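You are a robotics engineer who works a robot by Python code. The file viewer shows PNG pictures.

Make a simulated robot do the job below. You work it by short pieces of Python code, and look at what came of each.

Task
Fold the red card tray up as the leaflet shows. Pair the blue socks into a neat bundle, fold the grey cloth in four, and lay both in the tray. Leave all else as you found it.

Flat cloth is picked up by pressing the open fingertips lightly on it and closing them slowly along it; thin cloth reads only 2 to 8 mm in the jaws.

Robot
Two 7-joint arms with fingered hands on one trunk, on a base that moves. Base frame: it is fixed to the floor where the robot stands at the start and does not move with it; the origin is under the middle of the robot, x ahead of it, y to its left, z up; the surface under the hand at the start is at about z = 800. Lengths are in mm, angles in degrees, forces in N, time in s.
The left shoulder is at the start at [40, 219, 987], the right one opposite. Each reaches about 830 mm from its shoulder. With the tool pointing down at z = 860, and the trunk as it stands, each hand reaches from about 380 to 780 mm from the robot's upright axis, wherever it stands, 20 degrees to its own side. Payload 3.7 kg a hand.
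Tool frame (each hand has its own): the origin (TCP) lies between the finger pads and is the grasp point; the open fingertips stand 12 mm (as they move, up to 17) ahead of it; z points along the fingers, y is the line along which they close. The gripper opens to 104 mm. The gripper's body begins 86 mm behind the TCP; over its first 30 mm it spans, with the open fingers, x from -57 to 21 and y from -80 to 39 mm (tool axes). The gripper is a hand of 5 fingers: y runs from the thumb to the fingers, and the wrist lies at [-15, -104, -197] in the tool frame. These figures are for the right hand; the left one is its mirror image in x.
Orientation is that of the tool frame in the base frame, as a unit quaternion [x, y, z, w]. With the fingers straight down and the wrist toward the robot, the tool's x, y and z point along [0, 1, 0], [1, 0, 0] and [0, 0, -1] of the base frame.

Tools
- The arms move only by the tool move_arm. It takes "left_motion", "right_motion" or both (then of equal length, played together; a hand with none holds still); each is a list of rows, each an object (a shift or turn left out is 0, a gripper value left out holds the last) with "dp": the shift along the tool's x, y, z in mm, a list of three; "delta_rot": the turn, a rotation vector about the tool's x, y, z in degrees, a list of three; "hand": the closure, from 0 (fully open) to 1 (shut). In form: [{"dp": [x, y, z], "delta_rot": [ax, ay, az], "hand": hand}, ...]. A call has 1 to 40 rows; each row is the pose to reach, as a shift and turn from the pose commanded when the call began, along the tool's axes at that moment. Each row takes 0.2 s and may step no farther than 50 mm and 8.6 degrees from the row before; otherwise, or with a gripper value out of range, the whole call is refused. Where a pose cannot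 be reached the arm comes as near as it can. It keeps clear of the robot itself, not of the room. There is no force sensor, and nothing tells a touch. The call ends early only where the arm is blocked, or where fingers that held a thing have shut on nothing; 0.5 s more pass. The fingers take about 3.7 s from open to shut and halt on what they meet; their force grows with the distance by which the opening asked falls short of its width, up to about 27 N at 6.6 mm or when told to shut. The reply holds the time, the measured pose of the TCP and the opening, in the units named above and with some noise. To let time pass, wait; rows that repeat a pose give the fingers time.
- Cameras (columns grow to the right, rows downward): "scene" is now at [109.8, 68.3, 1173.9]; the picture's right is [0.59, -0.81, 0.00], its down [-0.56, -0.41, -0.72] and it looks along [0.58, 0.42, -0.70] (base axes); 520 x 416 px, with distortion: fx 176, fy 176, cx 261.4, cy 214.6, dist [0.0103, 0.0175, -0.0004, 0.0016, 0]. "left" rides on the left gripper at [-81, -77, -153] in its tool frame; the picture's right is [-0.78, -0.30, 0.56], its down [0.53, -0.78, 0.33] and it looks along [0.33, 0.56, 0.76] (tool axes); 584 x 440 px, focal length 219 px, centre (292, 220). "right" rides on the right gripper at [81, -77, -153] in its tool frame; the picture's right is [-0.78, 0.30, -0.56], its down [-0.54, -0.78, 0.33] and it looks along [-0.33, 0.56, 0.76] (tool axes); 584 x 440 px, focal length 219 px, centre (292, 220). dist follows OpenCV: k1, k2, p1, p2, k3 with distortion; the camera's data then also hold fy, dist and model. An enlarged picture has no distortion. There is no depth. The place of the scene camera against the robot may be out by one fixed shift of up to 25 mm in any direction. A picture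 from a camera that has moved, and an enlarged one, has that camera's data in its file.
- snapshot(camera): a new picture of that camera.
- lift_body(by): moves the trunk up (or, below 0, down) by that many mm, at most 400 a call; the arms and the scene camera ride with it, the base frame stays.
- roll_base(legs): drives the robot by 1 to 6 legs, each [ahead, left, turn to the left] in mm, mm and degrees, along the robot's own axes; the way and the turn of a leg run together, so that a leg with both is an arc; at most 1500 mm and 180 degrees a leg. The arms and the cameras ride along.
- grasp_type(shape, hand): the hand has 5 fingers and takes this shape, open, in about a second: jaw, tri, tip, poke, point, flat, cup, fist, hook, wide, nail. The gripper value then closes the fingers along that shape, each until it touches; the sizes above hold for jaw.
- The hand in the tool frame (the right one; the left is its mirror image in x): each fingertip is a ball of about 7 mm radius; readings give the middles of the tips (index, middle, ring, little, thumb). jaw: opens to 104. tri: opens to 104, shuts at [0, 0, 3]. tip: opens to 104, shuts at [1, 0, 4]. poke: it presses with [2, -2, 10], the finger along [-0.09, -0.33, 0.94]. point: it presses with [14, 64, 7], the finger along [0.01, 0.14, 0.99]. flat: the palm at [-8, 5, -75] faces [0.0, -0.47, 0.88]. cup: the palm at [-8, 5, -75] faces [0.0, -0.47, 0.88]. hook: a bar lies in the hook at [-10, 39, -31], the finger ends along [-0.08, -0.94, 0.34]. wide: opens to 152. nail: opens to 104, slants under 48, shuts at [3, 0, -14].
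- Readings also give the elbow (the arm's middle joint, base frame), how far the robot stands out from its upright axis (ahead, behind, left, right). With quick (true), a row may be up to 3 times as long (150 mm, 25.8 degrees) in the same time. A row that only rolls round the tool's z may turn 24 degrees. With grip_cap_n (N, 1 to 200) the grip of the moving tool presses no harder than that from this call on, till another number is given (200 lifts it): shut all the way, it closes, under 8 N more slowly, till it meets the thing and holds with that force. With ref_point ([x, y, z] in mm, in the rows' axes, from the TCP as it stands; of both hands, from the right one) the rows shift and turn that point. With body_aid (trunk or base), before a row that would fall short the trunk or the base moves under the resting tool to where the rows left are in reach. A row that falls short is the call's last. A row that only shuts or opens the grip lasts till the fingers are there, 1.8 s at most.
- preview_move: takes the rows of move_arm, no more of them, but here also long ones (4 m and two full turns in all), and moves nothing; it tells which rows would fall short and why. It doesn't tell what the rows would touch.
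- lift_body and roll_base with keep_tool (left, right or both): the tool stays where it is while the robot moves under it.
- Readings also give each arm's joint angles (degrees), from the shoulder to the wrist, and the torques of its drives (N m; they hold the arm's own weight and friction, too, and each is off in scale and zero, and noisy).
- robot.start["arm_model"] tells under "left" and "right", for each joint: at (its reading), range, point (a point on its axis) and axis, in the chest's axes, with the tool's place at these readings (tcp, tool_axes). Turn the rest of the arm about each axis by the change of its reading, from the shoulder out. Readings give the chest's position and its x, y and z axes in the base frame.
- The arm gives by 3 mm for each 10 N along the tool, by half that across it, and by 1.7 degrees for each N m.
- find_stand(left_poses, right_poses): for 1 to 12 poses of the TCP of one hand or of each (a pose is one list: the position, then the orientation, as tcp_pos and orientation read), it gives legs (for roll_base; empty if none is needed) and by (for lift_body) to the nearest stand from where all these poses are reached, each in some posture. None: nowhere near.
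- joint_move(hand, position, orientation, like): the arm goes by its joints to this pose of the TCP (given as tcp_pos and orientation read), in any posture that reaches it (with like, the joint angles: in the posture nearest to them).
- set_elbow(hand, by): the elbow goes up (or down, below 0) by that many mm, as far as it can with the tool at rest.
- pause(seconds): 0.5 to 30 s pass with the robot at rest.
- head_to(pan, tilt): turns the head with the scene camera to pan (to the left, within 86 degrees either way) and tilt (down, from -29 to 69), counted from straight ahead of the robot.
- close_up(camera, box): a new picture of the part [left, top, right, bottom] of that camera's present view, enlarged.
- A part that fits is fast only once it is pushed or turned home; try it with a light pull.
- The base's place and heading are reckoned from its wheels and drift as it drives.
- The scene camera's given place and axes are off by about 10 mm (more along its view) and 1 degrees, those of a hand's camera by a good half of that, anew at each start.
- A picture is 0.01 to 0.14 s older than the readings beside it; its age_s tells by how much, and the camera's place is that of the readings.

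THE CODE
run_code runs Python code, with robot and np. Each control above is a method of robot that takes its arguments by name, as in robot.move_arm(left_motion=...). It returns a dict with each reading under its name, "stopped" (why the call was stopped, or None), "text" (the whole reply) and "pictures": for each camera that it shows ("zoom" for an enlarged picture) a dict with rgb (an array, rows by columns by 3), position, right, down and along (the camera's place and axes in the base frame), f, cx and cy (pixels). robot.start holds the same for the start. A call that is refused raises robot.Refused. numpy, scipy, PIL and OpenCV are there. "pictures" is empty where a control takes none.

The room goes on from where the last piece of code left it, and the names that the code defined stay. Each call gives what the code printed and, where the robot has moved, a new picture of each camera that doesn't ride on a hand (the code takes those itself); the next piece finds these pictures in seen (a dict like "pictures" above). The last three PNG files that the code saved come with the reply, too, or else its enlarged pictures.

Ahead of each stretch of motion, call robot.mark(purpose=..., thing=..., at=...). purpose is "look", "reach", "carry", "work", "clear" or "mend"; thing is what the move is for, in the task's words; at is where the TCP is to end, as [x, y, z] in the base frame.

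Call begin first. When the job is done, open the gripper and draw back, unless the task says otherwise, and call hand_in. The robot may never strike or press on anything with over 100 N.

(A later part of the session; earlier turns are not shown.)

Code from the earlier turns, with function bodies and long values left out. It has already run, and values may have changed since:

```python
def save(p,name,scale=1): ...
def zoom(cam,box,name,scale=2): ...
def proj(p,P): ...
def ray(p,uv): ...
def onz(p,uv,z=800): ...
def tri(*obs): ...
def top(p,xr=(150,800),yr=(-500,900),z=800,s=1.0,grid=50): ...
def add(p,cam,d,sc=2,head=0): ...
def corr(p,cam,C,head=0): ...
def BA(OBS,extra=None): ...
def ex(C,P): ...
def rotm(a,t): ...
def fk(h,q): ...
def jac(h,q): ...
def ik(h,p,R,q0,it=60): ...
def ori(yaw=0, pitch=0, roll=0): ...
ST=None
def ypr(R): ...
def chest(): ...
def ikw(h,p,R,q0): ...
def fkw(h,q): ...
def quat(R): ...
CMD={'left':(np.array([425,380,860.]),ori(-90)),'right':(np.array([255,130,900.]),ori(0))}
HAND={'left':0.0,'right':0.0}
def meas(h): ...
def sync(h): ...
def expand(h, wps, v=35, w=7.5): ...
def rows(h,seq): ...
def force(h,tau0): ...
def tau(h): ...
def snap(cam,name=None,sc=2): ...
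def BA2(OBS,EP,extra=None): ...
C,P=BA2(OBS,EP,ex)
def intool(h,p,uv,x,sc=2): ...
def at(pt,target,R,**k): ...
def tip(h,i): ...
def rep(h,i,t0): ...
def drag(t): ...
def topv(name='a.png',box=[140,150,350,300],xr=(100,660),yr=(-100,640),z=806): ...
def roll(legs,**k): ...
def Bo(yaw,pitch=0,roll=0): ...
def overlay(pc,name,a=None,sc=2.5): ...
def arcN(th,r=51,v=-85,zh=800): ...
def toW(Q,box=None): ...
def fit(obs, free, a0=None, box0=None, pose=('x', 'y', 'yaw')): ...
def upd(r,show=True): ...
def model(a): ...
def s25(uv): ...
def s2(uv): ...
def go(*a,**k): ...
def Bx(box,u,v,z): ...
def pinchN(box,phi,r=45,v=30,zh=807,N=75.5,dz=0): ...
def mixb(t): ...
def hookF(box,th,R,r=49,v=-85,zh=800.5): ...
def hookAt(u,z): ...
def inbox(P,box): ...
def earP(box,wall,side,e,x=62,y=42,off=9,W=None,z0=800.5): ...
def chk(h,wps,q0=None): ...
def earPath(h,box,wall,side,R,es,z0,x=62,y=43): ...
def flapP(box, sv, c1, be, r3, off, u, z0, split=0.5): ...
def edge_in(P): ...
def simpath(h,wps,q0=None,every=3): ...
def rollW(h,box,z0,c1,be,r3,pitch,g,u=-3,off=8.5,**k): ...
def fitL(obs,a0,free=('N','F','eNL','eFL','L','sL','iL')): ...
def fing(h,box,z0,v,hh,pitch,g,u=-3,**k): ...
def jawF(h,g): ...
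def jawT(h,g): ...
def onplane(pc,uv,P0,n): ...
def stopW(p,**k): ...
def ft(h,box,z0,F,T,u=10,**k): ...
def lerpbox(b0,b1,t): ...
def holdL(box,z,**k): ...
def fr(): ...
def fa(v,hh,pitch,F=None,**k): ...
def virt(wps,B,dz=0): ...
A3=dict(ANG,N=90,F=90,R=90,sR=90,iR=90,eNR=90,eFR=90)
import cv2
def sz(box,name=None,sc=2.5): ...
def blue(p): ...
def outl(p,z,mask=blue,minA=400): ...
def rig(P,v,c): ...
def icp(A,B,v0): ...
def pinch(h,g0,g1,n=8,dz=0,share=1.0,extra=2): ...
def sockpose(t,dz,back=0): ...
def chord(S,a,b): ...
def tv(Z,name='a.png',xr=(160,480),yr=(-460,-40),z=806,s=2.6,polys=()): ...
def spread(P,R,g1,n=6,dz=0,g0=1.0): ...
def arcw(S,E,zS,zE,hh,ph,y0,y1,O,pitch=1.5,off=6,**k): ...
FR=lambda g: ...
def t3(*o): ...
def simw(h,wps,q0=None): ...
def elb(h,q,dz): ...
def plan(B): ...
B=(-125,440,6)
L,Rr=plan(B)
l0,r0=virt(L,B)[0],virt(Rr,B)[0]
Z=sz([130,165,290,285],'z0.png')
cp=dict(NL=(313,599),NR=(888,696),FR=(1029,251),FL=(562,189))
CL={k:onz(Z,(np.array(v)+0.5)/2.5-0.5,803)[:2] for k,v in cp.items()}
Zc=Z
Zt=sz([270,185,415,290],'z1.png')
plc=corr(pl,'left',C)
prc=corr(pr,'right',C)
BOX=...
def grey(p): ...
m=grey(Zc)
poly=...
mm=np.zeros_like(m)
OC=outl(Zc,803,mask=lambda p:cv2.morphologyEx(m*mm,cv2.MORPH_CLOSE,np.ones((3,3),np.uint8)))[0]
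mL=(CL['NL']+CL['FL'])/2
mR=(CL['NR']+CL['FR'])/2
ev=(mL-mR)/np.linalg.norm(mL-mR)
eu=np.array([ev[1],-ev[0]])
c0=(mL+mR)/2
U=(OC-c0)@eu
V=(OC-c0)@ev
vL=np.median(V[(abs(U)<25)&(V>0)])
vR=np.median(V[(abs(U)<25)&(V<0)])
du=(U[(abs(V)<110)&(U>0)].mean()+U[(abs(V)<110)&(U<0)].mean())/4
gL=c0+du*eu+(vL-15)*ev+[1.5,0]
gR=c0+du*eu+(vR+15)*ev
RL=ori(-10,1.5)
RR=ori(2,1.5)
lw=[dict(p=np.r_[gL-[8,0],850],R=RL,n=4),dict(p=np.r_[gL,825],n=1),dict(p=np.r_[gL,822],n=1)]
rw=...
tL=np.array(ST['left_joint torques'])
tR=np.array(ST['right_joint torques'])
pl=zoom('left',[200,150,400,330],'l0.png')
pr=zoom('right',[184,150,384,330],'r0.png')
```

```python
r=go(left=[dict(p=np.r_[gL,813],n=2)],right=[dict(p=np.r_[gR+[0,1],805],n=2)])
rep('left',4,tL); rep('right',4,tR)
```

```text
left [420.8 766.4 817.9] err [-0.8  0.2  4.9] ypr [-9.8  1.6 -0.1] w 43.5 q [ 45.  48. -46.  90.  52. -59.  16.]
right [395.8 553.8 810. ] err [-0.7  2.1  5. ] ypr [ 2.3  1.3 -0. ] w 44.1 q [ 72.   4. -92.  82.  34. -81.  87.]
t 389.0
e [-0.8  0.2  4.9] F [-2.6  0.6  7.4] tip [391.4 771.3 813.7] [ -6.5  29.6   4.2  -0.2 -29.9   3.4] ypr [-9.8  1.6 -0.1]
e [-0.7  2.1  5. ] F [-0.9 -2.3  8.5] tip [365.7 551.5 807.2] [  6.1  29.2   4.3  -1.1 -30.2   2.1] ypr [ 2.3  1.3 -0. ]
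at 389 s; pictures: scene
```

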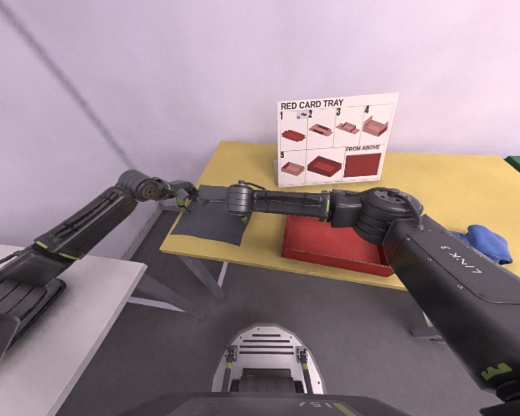

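```python
robot.mark(purpose='work',thing='grey cloth, first fold',at=[396,552,807])
r=go(left=pinch('left',0.58,1,dz=1.5,share=0,extra=1),right=pinch('right',0.58,1,dz=2,share=0,extra=1))
rep('left',4,tL); rep('right',4,tR)
pl=snap('left','l0.png'); pr=snap('right','r0.png'); Z=sz([150,165,290,270],'z0.png')
```

```text
STOPPED stopped in row 1 (right hand): the held thing left the tool; the commanded pose is now the measured one
time_s: 390.4
left_tcp_pos: [422.2, 766.4, 817.1]
left_orientation: [0.765, 0.644, 0.009, 0.012]
left_width: 19.8
left_shape: jaw
left_fingertips: [[-5.9, 14.3, 4.1], [10.1, 16.5, 3.7], [27.1, 12.2, 0.0], [43.0, 14.2, -11.7], [-1.5, -11.0, 0.6]]
left_joint angles: [44.8, 48.5, -46.3, 90.6, 51.6, -58.6, 16.4]
left_joint torques: [12.32, 6.14, 6.02, 1.62, -0.19, 0.33, -0.01]
left_elbow: [40.2, 901.1, 990.9]
right_tcp_pos: [397.8, 554.3, 810.8]
right_orientation: [0.694, 0.72, 0.008, 0.009]
right_width: 41.1
right_shape: jaw
right_fingertips: [[6.2, 26.3, 4.3], [-10.4, 27.9, 3.6], [-27.3, 25.3, 1
left [422.2 766.4 817.1] err [0.6 0.2 2.6] ypr [-9.8  1.7 -0.1] w 19.8 q [ 45.  48. -46.  91.  52. -59.  16.]
right [397.8 554.3 810.8] err [1.3 2.6 3.8] ypr [ 2.1  1.4 -0.1] w 41.1 q [ 72.   4. -92.  82.  34. -81.  87.]
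t 390.4
!! []
e [0. 0. 0.] F [-0.2 -0.2  4.2] tip [411.1 766.8 816.2] [ -5.9  14.3   4.1  -1.5 -11.    0.6] ypr [-9.8  1.7 -0.1]
e [0. 0. 0.] F [1.3 0.2 1.5] tip [366.3 553.5 807.4] [  6.2  26.3   4.3   0.4 -31.6   2.6] ypr [ 2.1  1.4 -0.1]
at 390 s; pictures: scene, l0.png, r0.png, z0.png
```

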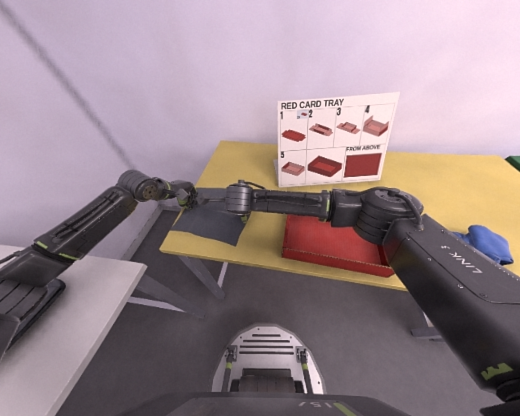

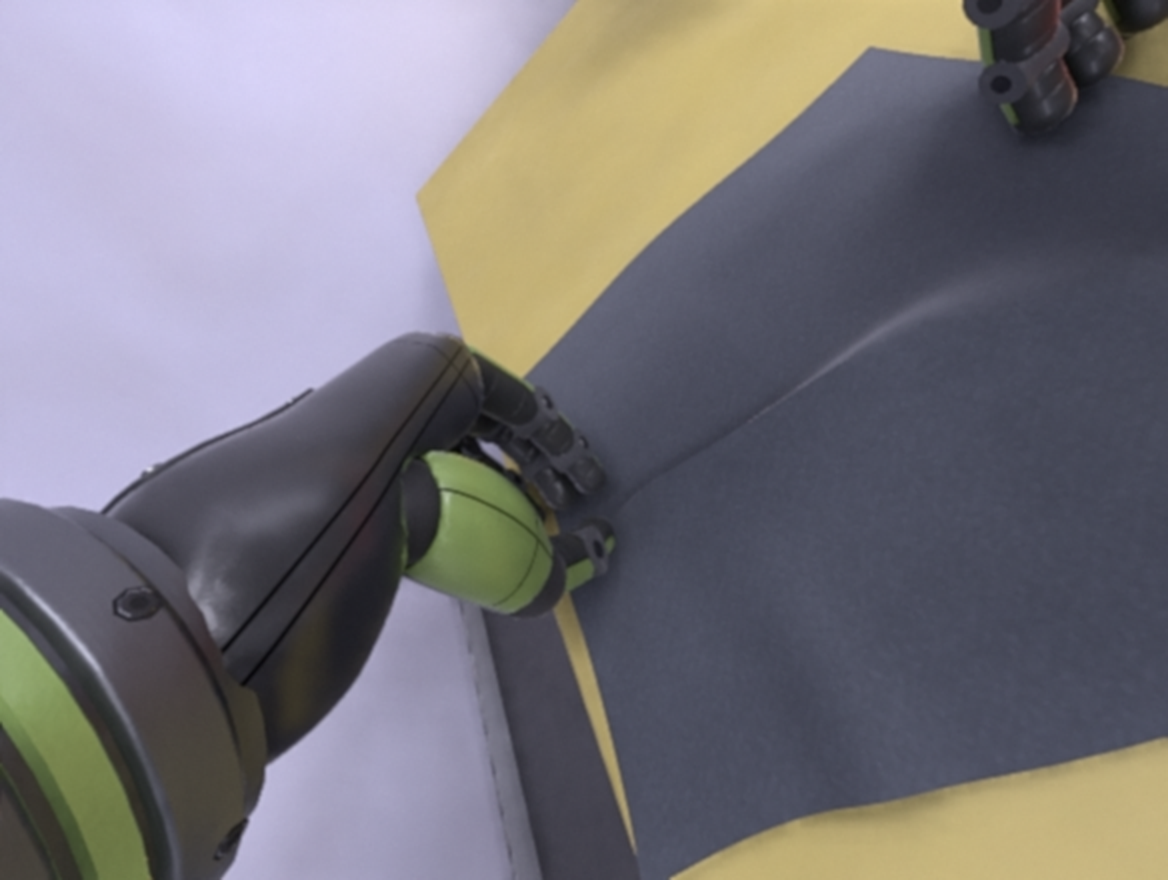

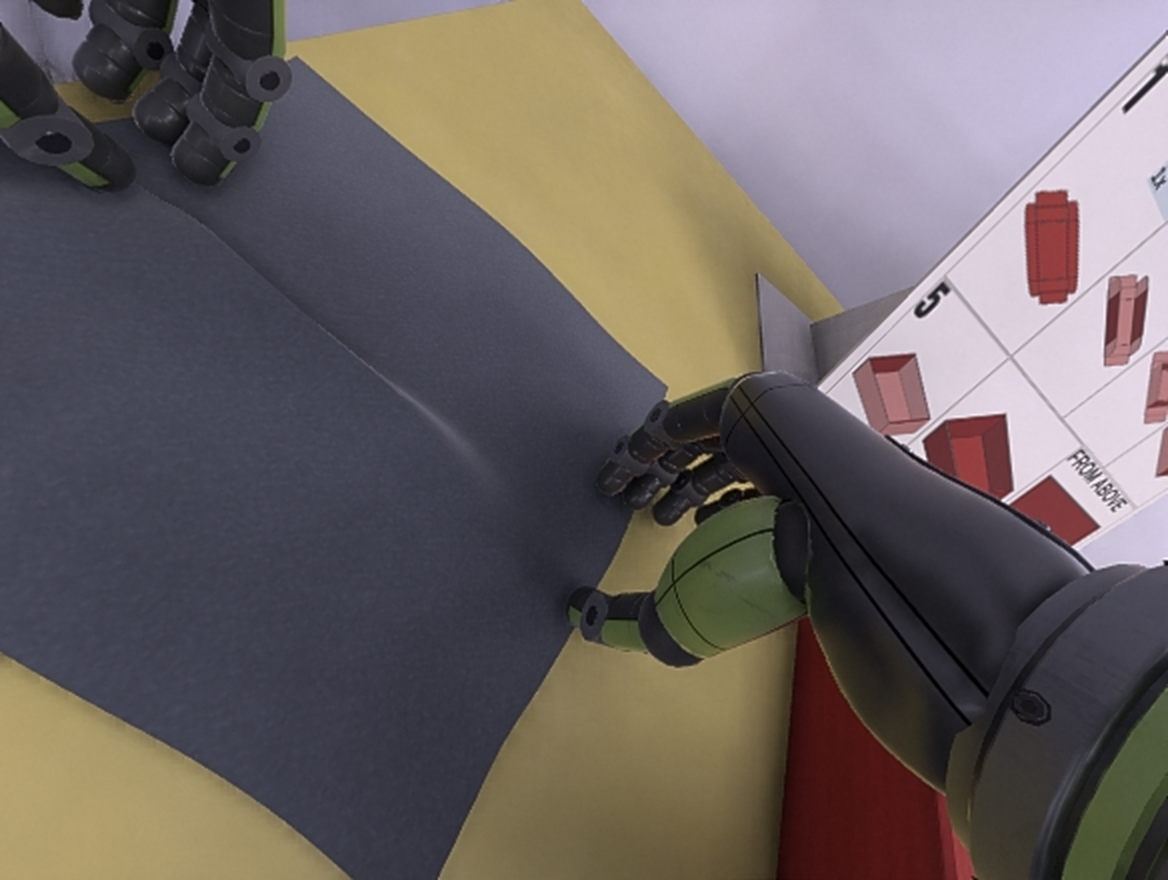

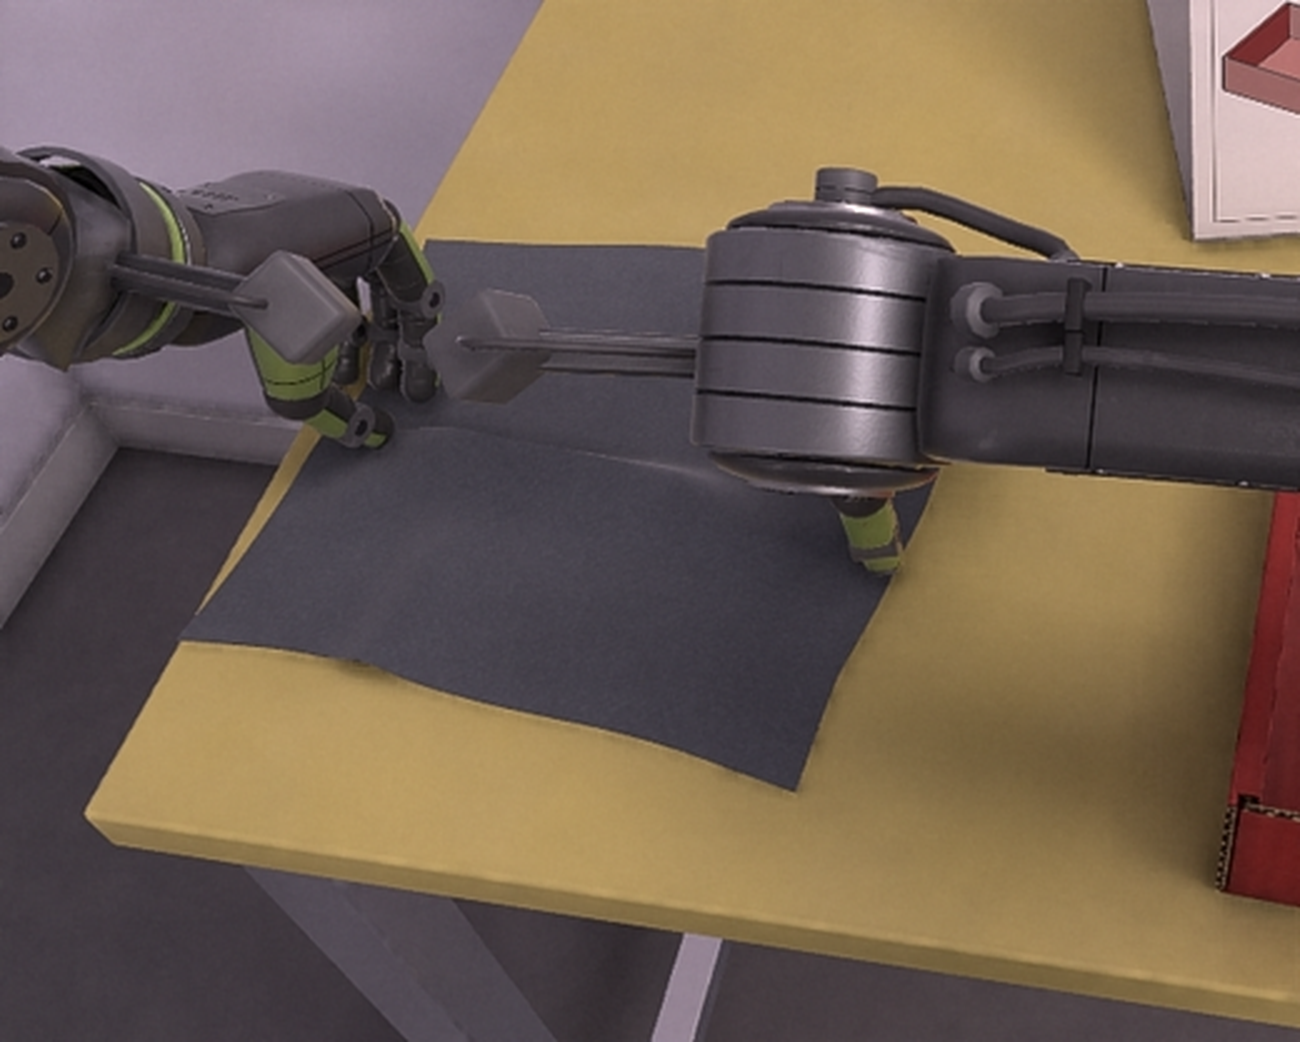

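```python
print(r['text'][:1800]); print(HAND)
pl=zoom('left',[250,210,350,290],'l0.png'); pr=zoom('right',[20,20,150,130],'r0.png'); pr2=zoom('right',[240,200,380,340],'r1.png')
```

```text
time_s: 390.4
left_tcp_pos: [422.2, 766.4, 817.1]
left_orientation: [0.765, 0.644, 0.009, 0.012]
left_width: 19.8
left_shape: jaw
left_fingertips: [[-5.9, 14.3, 4.1], [10.1, 16.5, 3.7], [27.1, 12.2, 0.0], [43.0, 14.2, -11.7], [-1.5, -11.0, 0.6]]
left_joint angles: [44.8, 48.5, -46.3, 90.6, 51.6, -58.6, 16.4]
left_joint torques: [12.32, 6.14, 6.02, 1.62, -0.19, 0.33, -0.01]
left_elbow: [40.2, 901.1, 990.9]
right_tcp_pos: [397.8, 554.3, 810.8]
right_orientation: [0.694, 0.72, 0.008, 0.009]
right_width: 41.1
right_shape: jaw
right_fingertips: [[6.2, 26.3, 4.3], [-10.4, 27.9, 3.6], [-27.3, 25.3, 1.1], [-43.3, 28.7, -11.9], [0.4, -31.6, 2.6]]
right_joint angles: [72.1, 4.4, -91.6, 82.2, 34.0, -81.1, 87.2]
right_joint torques: [13.43, -1.09, 4.82, 2.23, -0.45, -0.13, 0.07]
right_elbow: [239.1, 246.0, 1040.0]
left joints allow a turn about the tool's z of: [90.0, -100.0]
right joints allow a turn about the tool's z of: [70.0, -130.0]
trunk travel left (down, up): [-375.0, 96.0]
robot x, y, heading: [-120.3, 439.2, 5.5]
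stands out: [630.0, 360.0, 530.0, 280.0]
chest position: [-120.0, 438.2, 1137.4]
chest axes: [[0.9955, 0.0945, -0.0021], [-0.0945, 0.9955, -0.0014], [0.002, 0.0016, 1.0]]
head pan, tilt: [-0.1, 52.0]
stopped in row 1 (right hand): the held thing left the tool; the commanded pose is now the measured one
{'left': 1.0, 'right': 1.0}
at 390 s; pictures: l0.png, r0.png, r1.png
```

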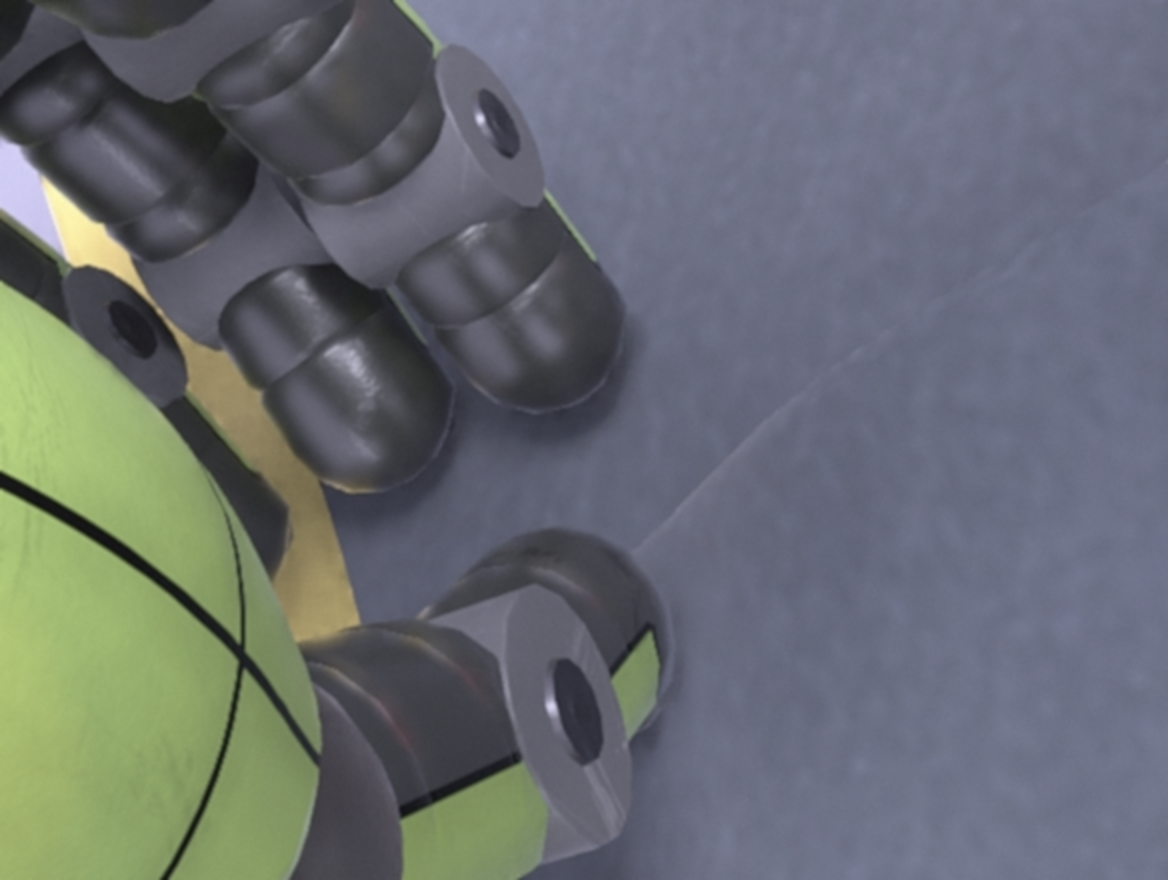

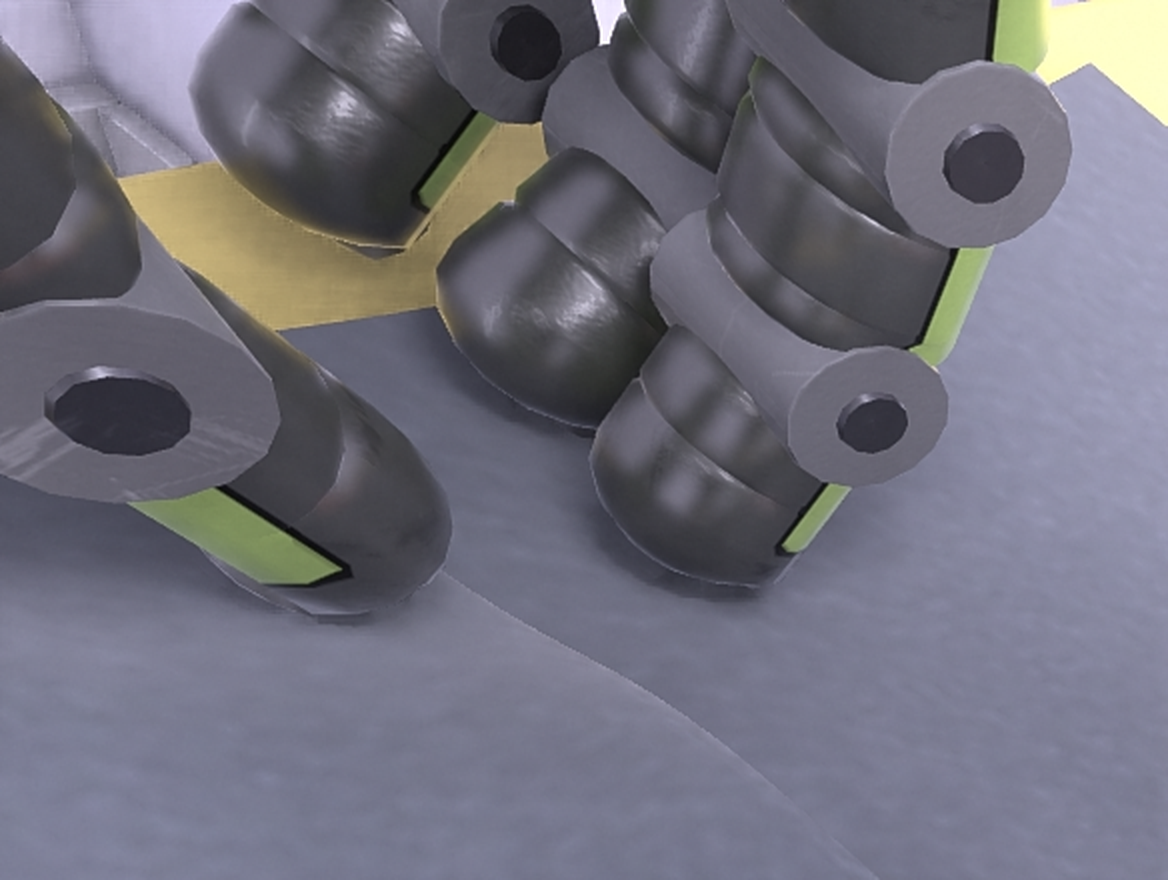

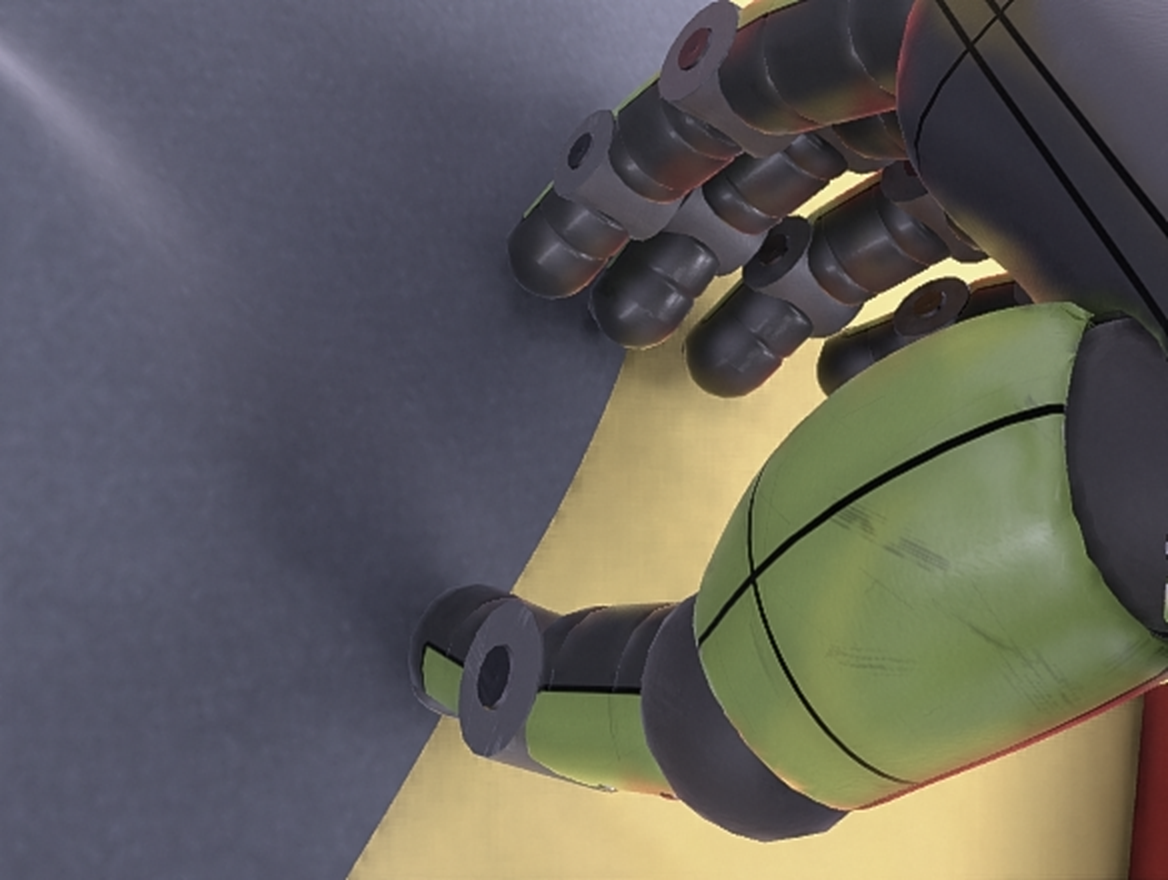

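```python
for k,px in dict(NL=(179,640),NR=(797,792),FL=(426,240)).items(): print(k,onz(Z,(np.array(px)+0.5)/2.5-0.5,803).round(1),CL[k].round(1))
tv(Z,xr=(240,580),yr=(500,850),z=803,s=2.8,polys=[OC])
```

```text
NL [312.2 807.8 803. ] [295.7 800.5]
NR [268.4 566.9 803. ] [270. 554.]
FL [526.6 781.8 803. ] [544.9 770.4]
at 390 s; pictures: a.png
```

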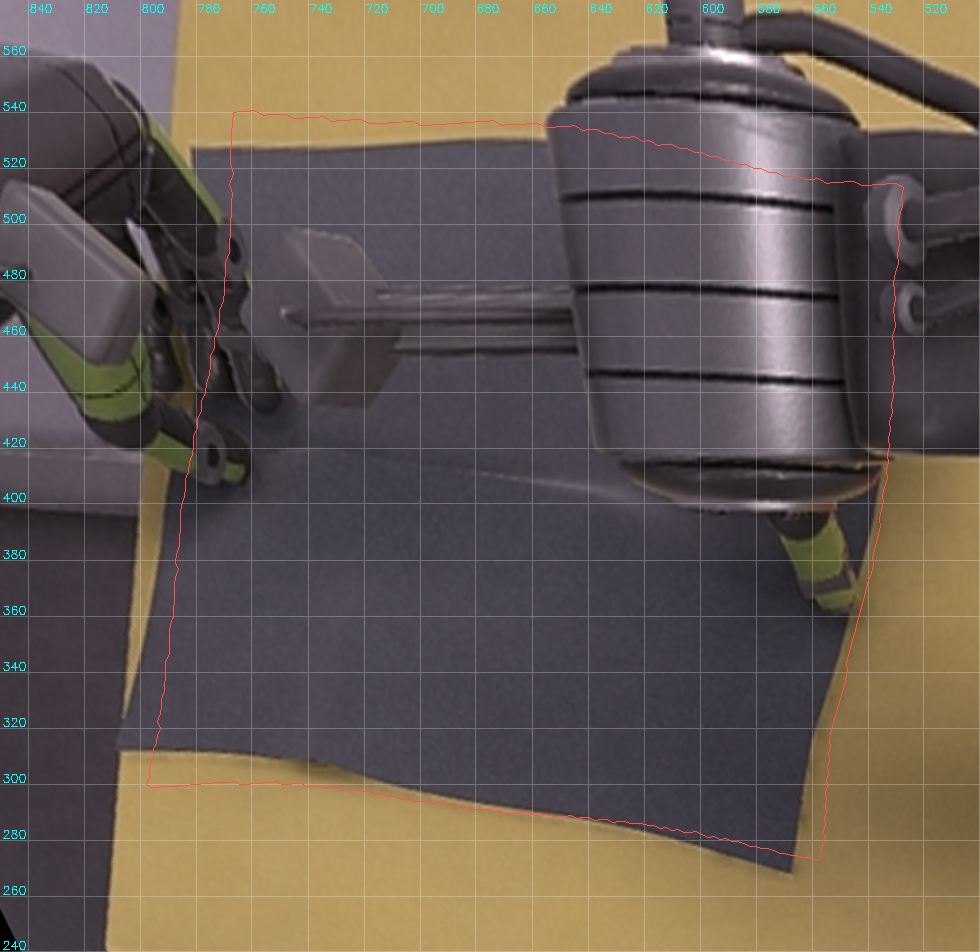

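```python
plc=corr(pl,'left',C); prc=corr(pr,'right',C)
plf=corr(snap('left'),'left',C); prf=corr(snap('right'),'right',C)
def rayd(p,uv,sc):
    u=(np.array(uv,float)+0.5)/sc-0.5; o=np.array(p['position']); d=onz(p,u,0)-o; return o,d/np.linalg.norm(d)
def curve3(pa,ua,pb,ub,sa=2,sb=2):
    ub=np.array(ub,float); tt=np.linspace(0,len(ub)-1,200); ubb=np.c_[np.interp(tt,range(len(ub)),ub[:,0]),np.interp(tt,range(len(ub)),ub[:,1])]
    for u in ua:
        o,d=rayd(pa,u,sa); zs=np.arange(795,840,0.25); P=o+np.outer((zs-o[2])/d[2],d); q=(proj(pb,P)+0.5)*sb-0.5
        D=np.linalg.norm(q[:,None]-ubb[None],axis=2).min(1); i=D.argmin(); print(P[i].round(1),D[i].round(1))
curve3(plf,[(625,502),(680,462),(760,412),(830,366),(900,322)],prf,[(135,188),(210,230),(300,305),(400,392),(460,440),(490,470)])
print(tip('left',4),tip('left',0),tip('left',1))
print('far edge height check',); curve3(plf,[(600,300),(680,218)],prf,[(297,57),(400,140),(500,225),(600,325),(667,387)])
```

```text
[429.6 753.3 795. ] 18.4
[427.1 722.8 795. ] 16.9
[420.9 685.  795. ] 15.5
[416.9 655.1 795. ] 16.8
[412.6 628.8 795. ] 14.1
[411.1 766.8 816.2] [435.4 758.1 813.4] [440.3 773.5 813.9]
far edge height check
[545.3 700.5 795. ] 6.6
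[546.3 638.1 795. ] 11.5
at 390 s; pictures: none, as the robot has not moved
```

```python
HAND['left']=0.8; HAND['right']=0.62
PLc=np.r_[gL,816.0]
lw=[dict(p=PLc,R=ori(-10,7),g=0.78,n=1),dict(p=PLc,R=ori(-10,5),g=0.73,n=1),dict(p=PLc,R=ori(-10,3.5),g=0.68,n=1),dict(p=PLc,R=ori(-10,2.5),g=0.63,n=1),dict(p=PLc,R=ori(-10,2),g=0.58,n=1),dict(p=PLc+[0,0,0.3],R=ori(-10,1.5),g=0.54,n=1)]
rw=[dict(p=np.r_[gR+[0,1],809],R=RR,g=0.58,n=1)]
robot.mark(purpose='mend',thing='grey cloth',at=PLc.round().tolist())
r=go(left=lw,right=rw)
rep('left',4,tL); rep('right',4,tR)
pl=snap('left','l0.png'); Z=sz([150,165,290,270],'z0.png'); tv(Z,xr=(240,580),yr=(500,850),z=803,s=2.8,polys=[OC])
```

```text
left [421.7 766.2 818.4] err [ 0.1 -0.   2.1] ypr [-9.9  1.4  0. ] w 54.9 q [ 45.  48. -46.  90.  52. -59.  16.]
right [394.8 552.8 810.3] err [-1.7  1.1  1.3] ypr [2.1 1.5 0.1] w 44.7 q [ 72.   5. -92.  83.  34. -81.  88.]
t 392.2
e [ 0.1 -0.   2.1] F [-1.7  0.6  8.4] tip [380.5 773.6 815.8] [ -5.6  31.1   3.9   0.2 -41.9   1.6] ypr [-9.9  1.4  0. ]
e [-1.7  1.1  1.3] F [-0.8  0.2  5.9] tip [363.3 552.  806.9] [  6.   28.1   4.2   0.4 -31.6   2.6] ypr [2.1 1.5 0.1]
at 392 s; pictures: scene, l0.png, z0.png, a.png
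```

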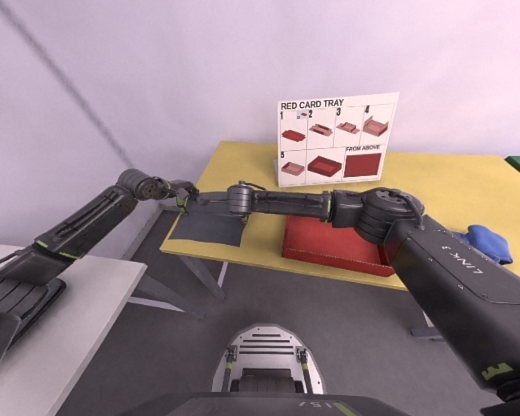

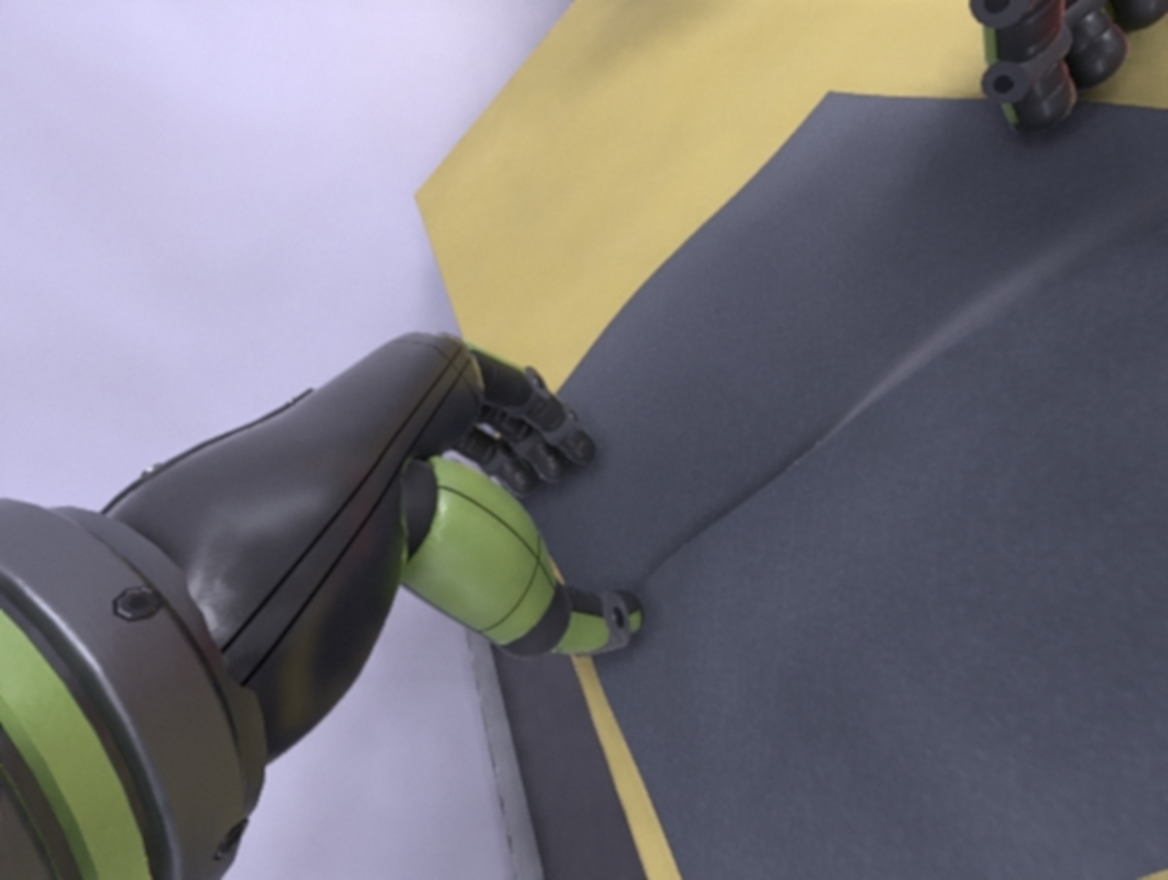

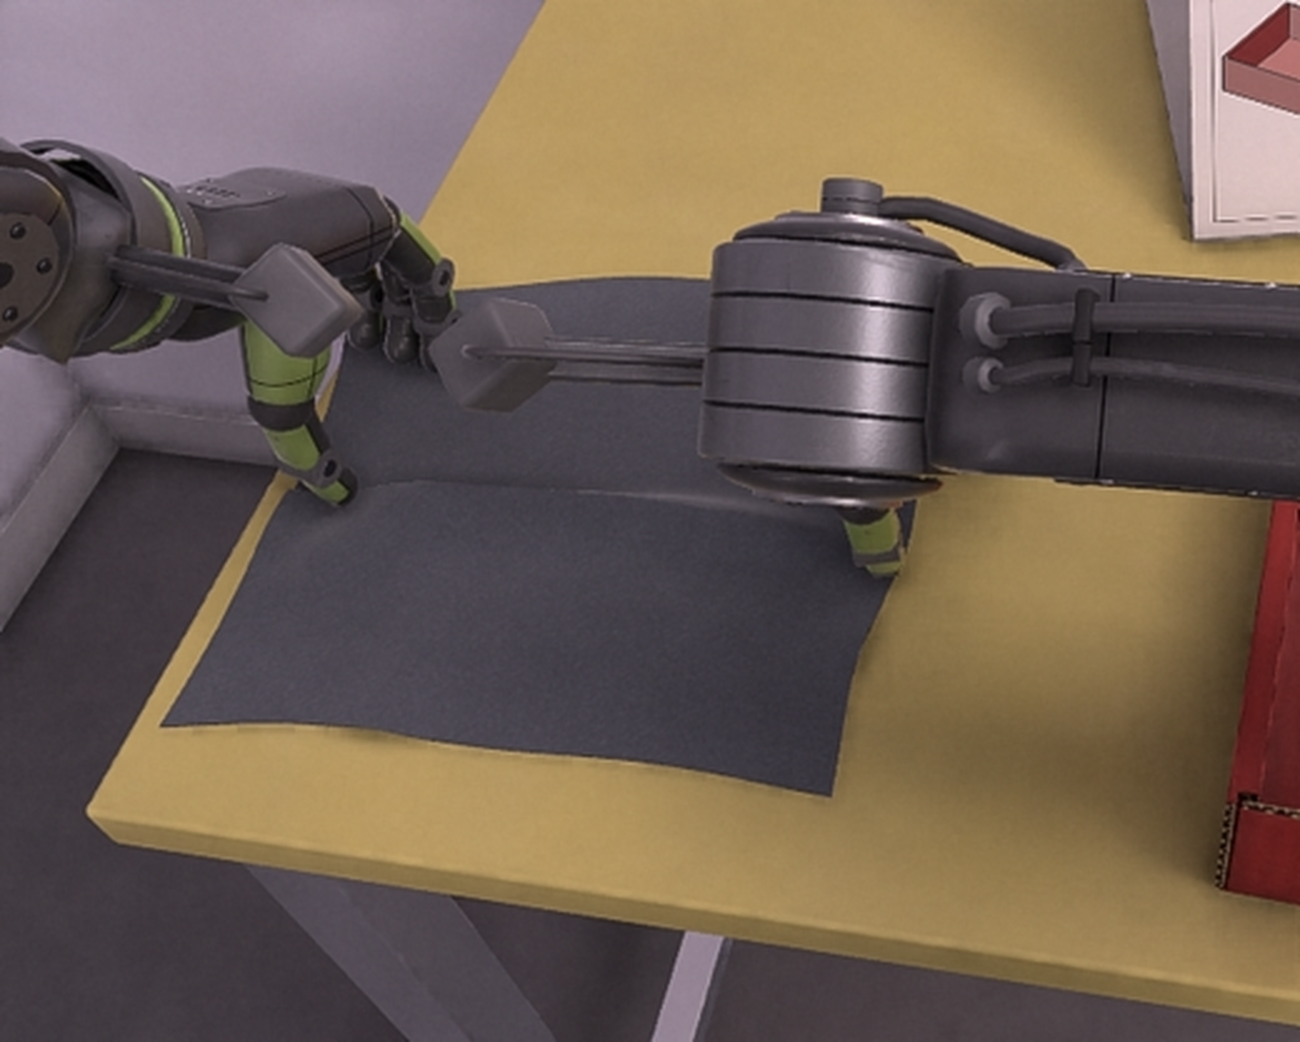

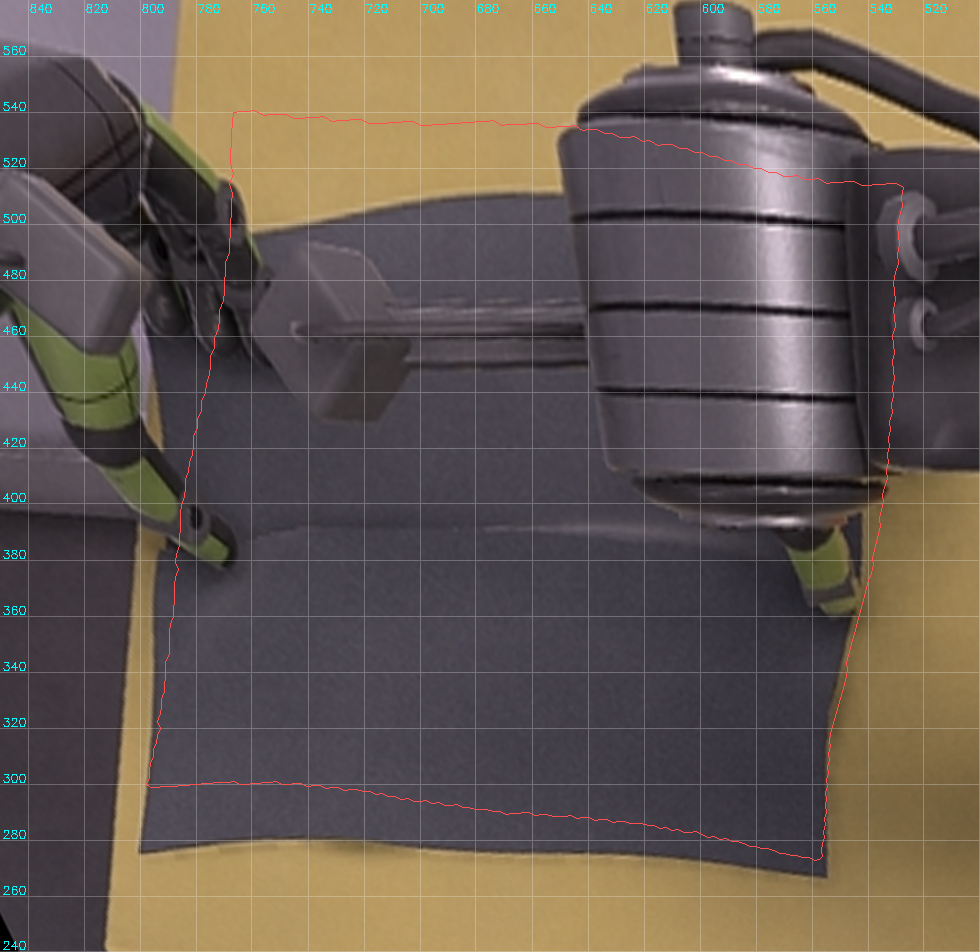

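```python
pr=snap('right','r0.png'); plc=corr(pl,'left',C); prc=corr(pr,'right',C)
def oz(p,px,sc,z=803): return onz(p,(np.array(px,float)+0.5)/sc-0.5,z)[:2].round(1)
print('NL',oz(Z,(161,726),2.5),'NR',oz(Z,(832,797),2.5),'FR(left cam)',oz(plc,(830,92),2,806.5))
print('line',[oz(Z,q,2.5) for q in ((360,487),(420,482),(550,488),(700,498),(820,515))])
print('line L',[oz(plc,q,2,806.5) for q in ((642,583),(700,532),(800,458),(900,370),(1020,275),(1160,195))])
pl2=zoom('left',[250,210,370,345],'l1.png')
print([tip(h,i).round(1) for h in ('left','right') for i in (0,1,4)])
```

```text
NL [275.6 799.9] NR [266.7 554.4] FR(left cam) [518.1 560.8]
line [array([386.9, 764.7]), array([391.1, 741.4]), array([392. , 688.5]), array([391.5, 627.7]), array([386.7, 578.9])]
line L [array([391.1, 761.8]), array([392.7, 731.9]), array([391.3, 688.2]), array([393.7, 646.3]), array([393.6, 604.4]), array([386.6, 570.4])]
[array([451.5, 755.3, 815.2]), array([454.4, 770.8, 814.3]), array([380.5, 773.6, 815.8]), array([422.8, 559.8, 806.9]), array([423.9, 543.8, 807.2]), array([363.3, 552. , 806.9])]
at 393 s; pictures: r0.png, l1.png
```

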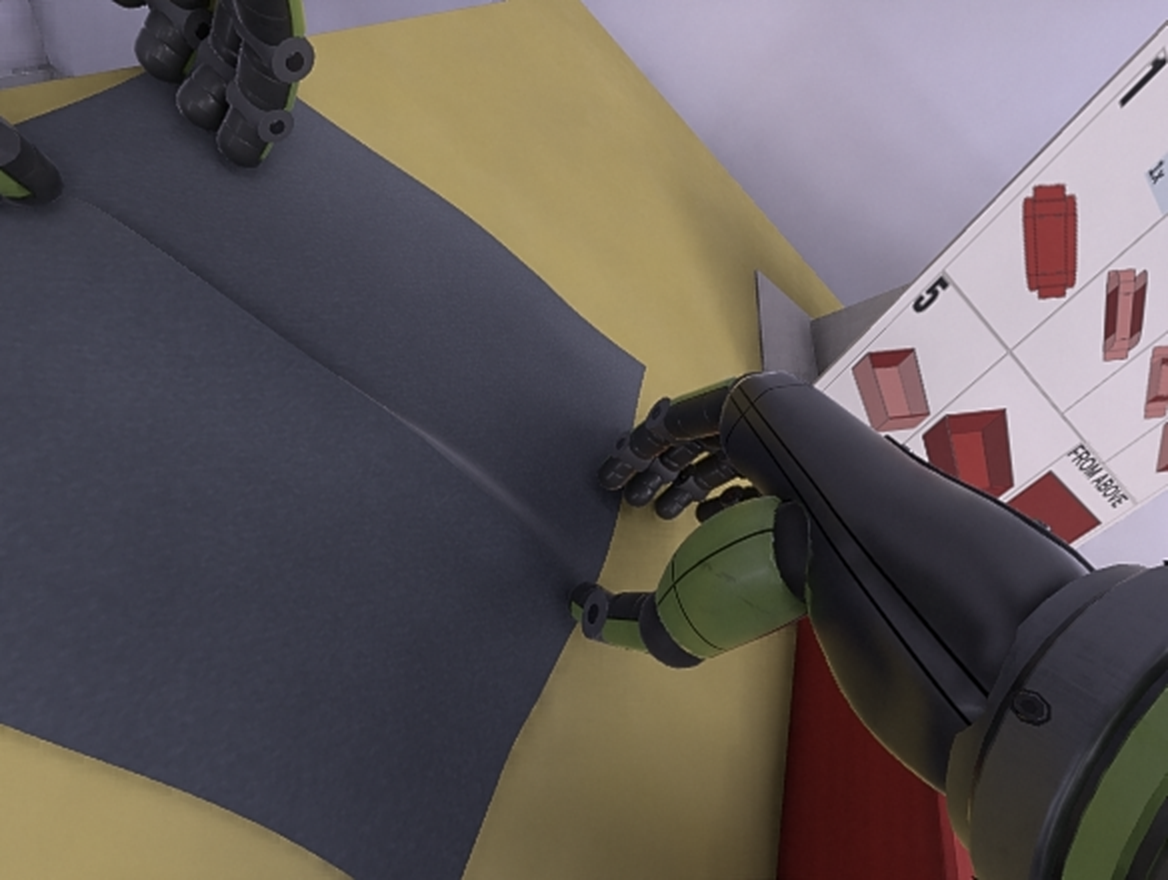

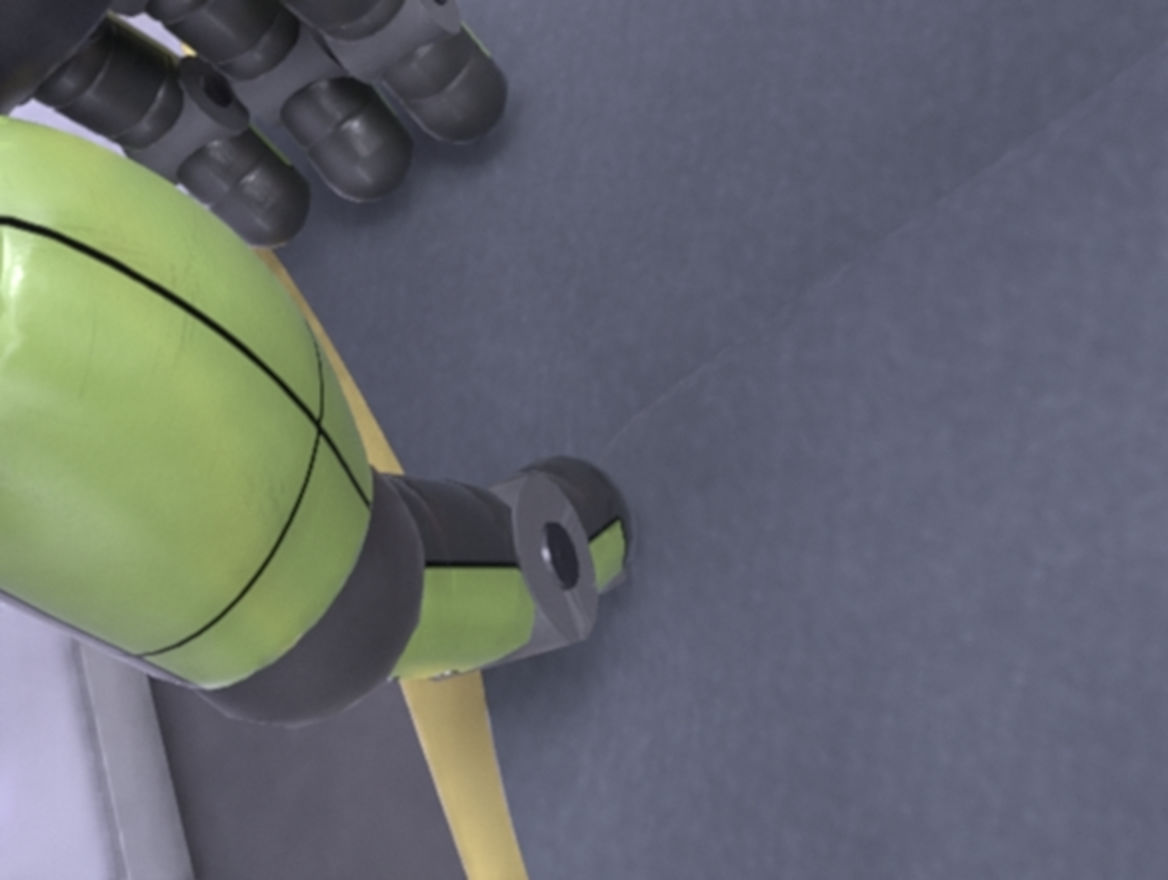

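```python
RL=ori(-4,2); RR=ori(8,1.5)
gL=np.array([381.,781]); gR=np.array([393.5,562.])
lw=[dict(p=PLc+[0,0,9],n=1),dict(p=np.r_[gL+[18,-6],826],R=ori(-7,2),g=0.62,n=1),dict(p=np.r_[gL,825],R=RL,g=0.70,n=2),dict(p=np.r_[gL,822],g=0.72,n=1),dict(p=np.r_[gL,815],n=2)]
rw=[dict(p=CMD['right'][0]+[0,0,7],n=1),dict(p=np.r_[gR,817],R=RR,n=3),dict(p=np.r_[gR,814],n=1),dict(p=np.r_[gR,807.5],n=2)]
r=go(left=lw,right=rw)
rep('left',4,tL); rep('right',4,tR)
pl2=zoom('left',[230,190,390,335],'l1.png'); pr2=zoom('right',[220,190,380,340],'r1.png')
```

```text
left [379.8 781.6 817.7] err [-1.2  0.6  2.7] ypr [-4.1  2.3  0.2] w 29.4 q [ 38.  56. -44. 101.  46. -59.  28.]
right [392.1 562.3 810.2] err [-1.4  0.3  2.7] ypr [7.9 1.6 0.1] w 44.1 q [ 72.   5. -92.  83.  34. -78.  83.]
t 395.0
e [-1.2  0.6  2.7] F [-1.8 -0.1  9.2] tip [357.9 783.6 814.1] [ -5.6  21.3   4.    0.4 -22.1   2.7] ypr [-4.1  2.3  0.2]
e [-1.4  0.3  2.7] F [-0.4 -1.4  6.7] tip [362.2 558.3 806.9] [  6.   28.1   4.2   0.1 -30.3   2.4] ypr [7.9 1.6 0.1]
at 395 s; pictures: scene, l1.png, r1.png
```

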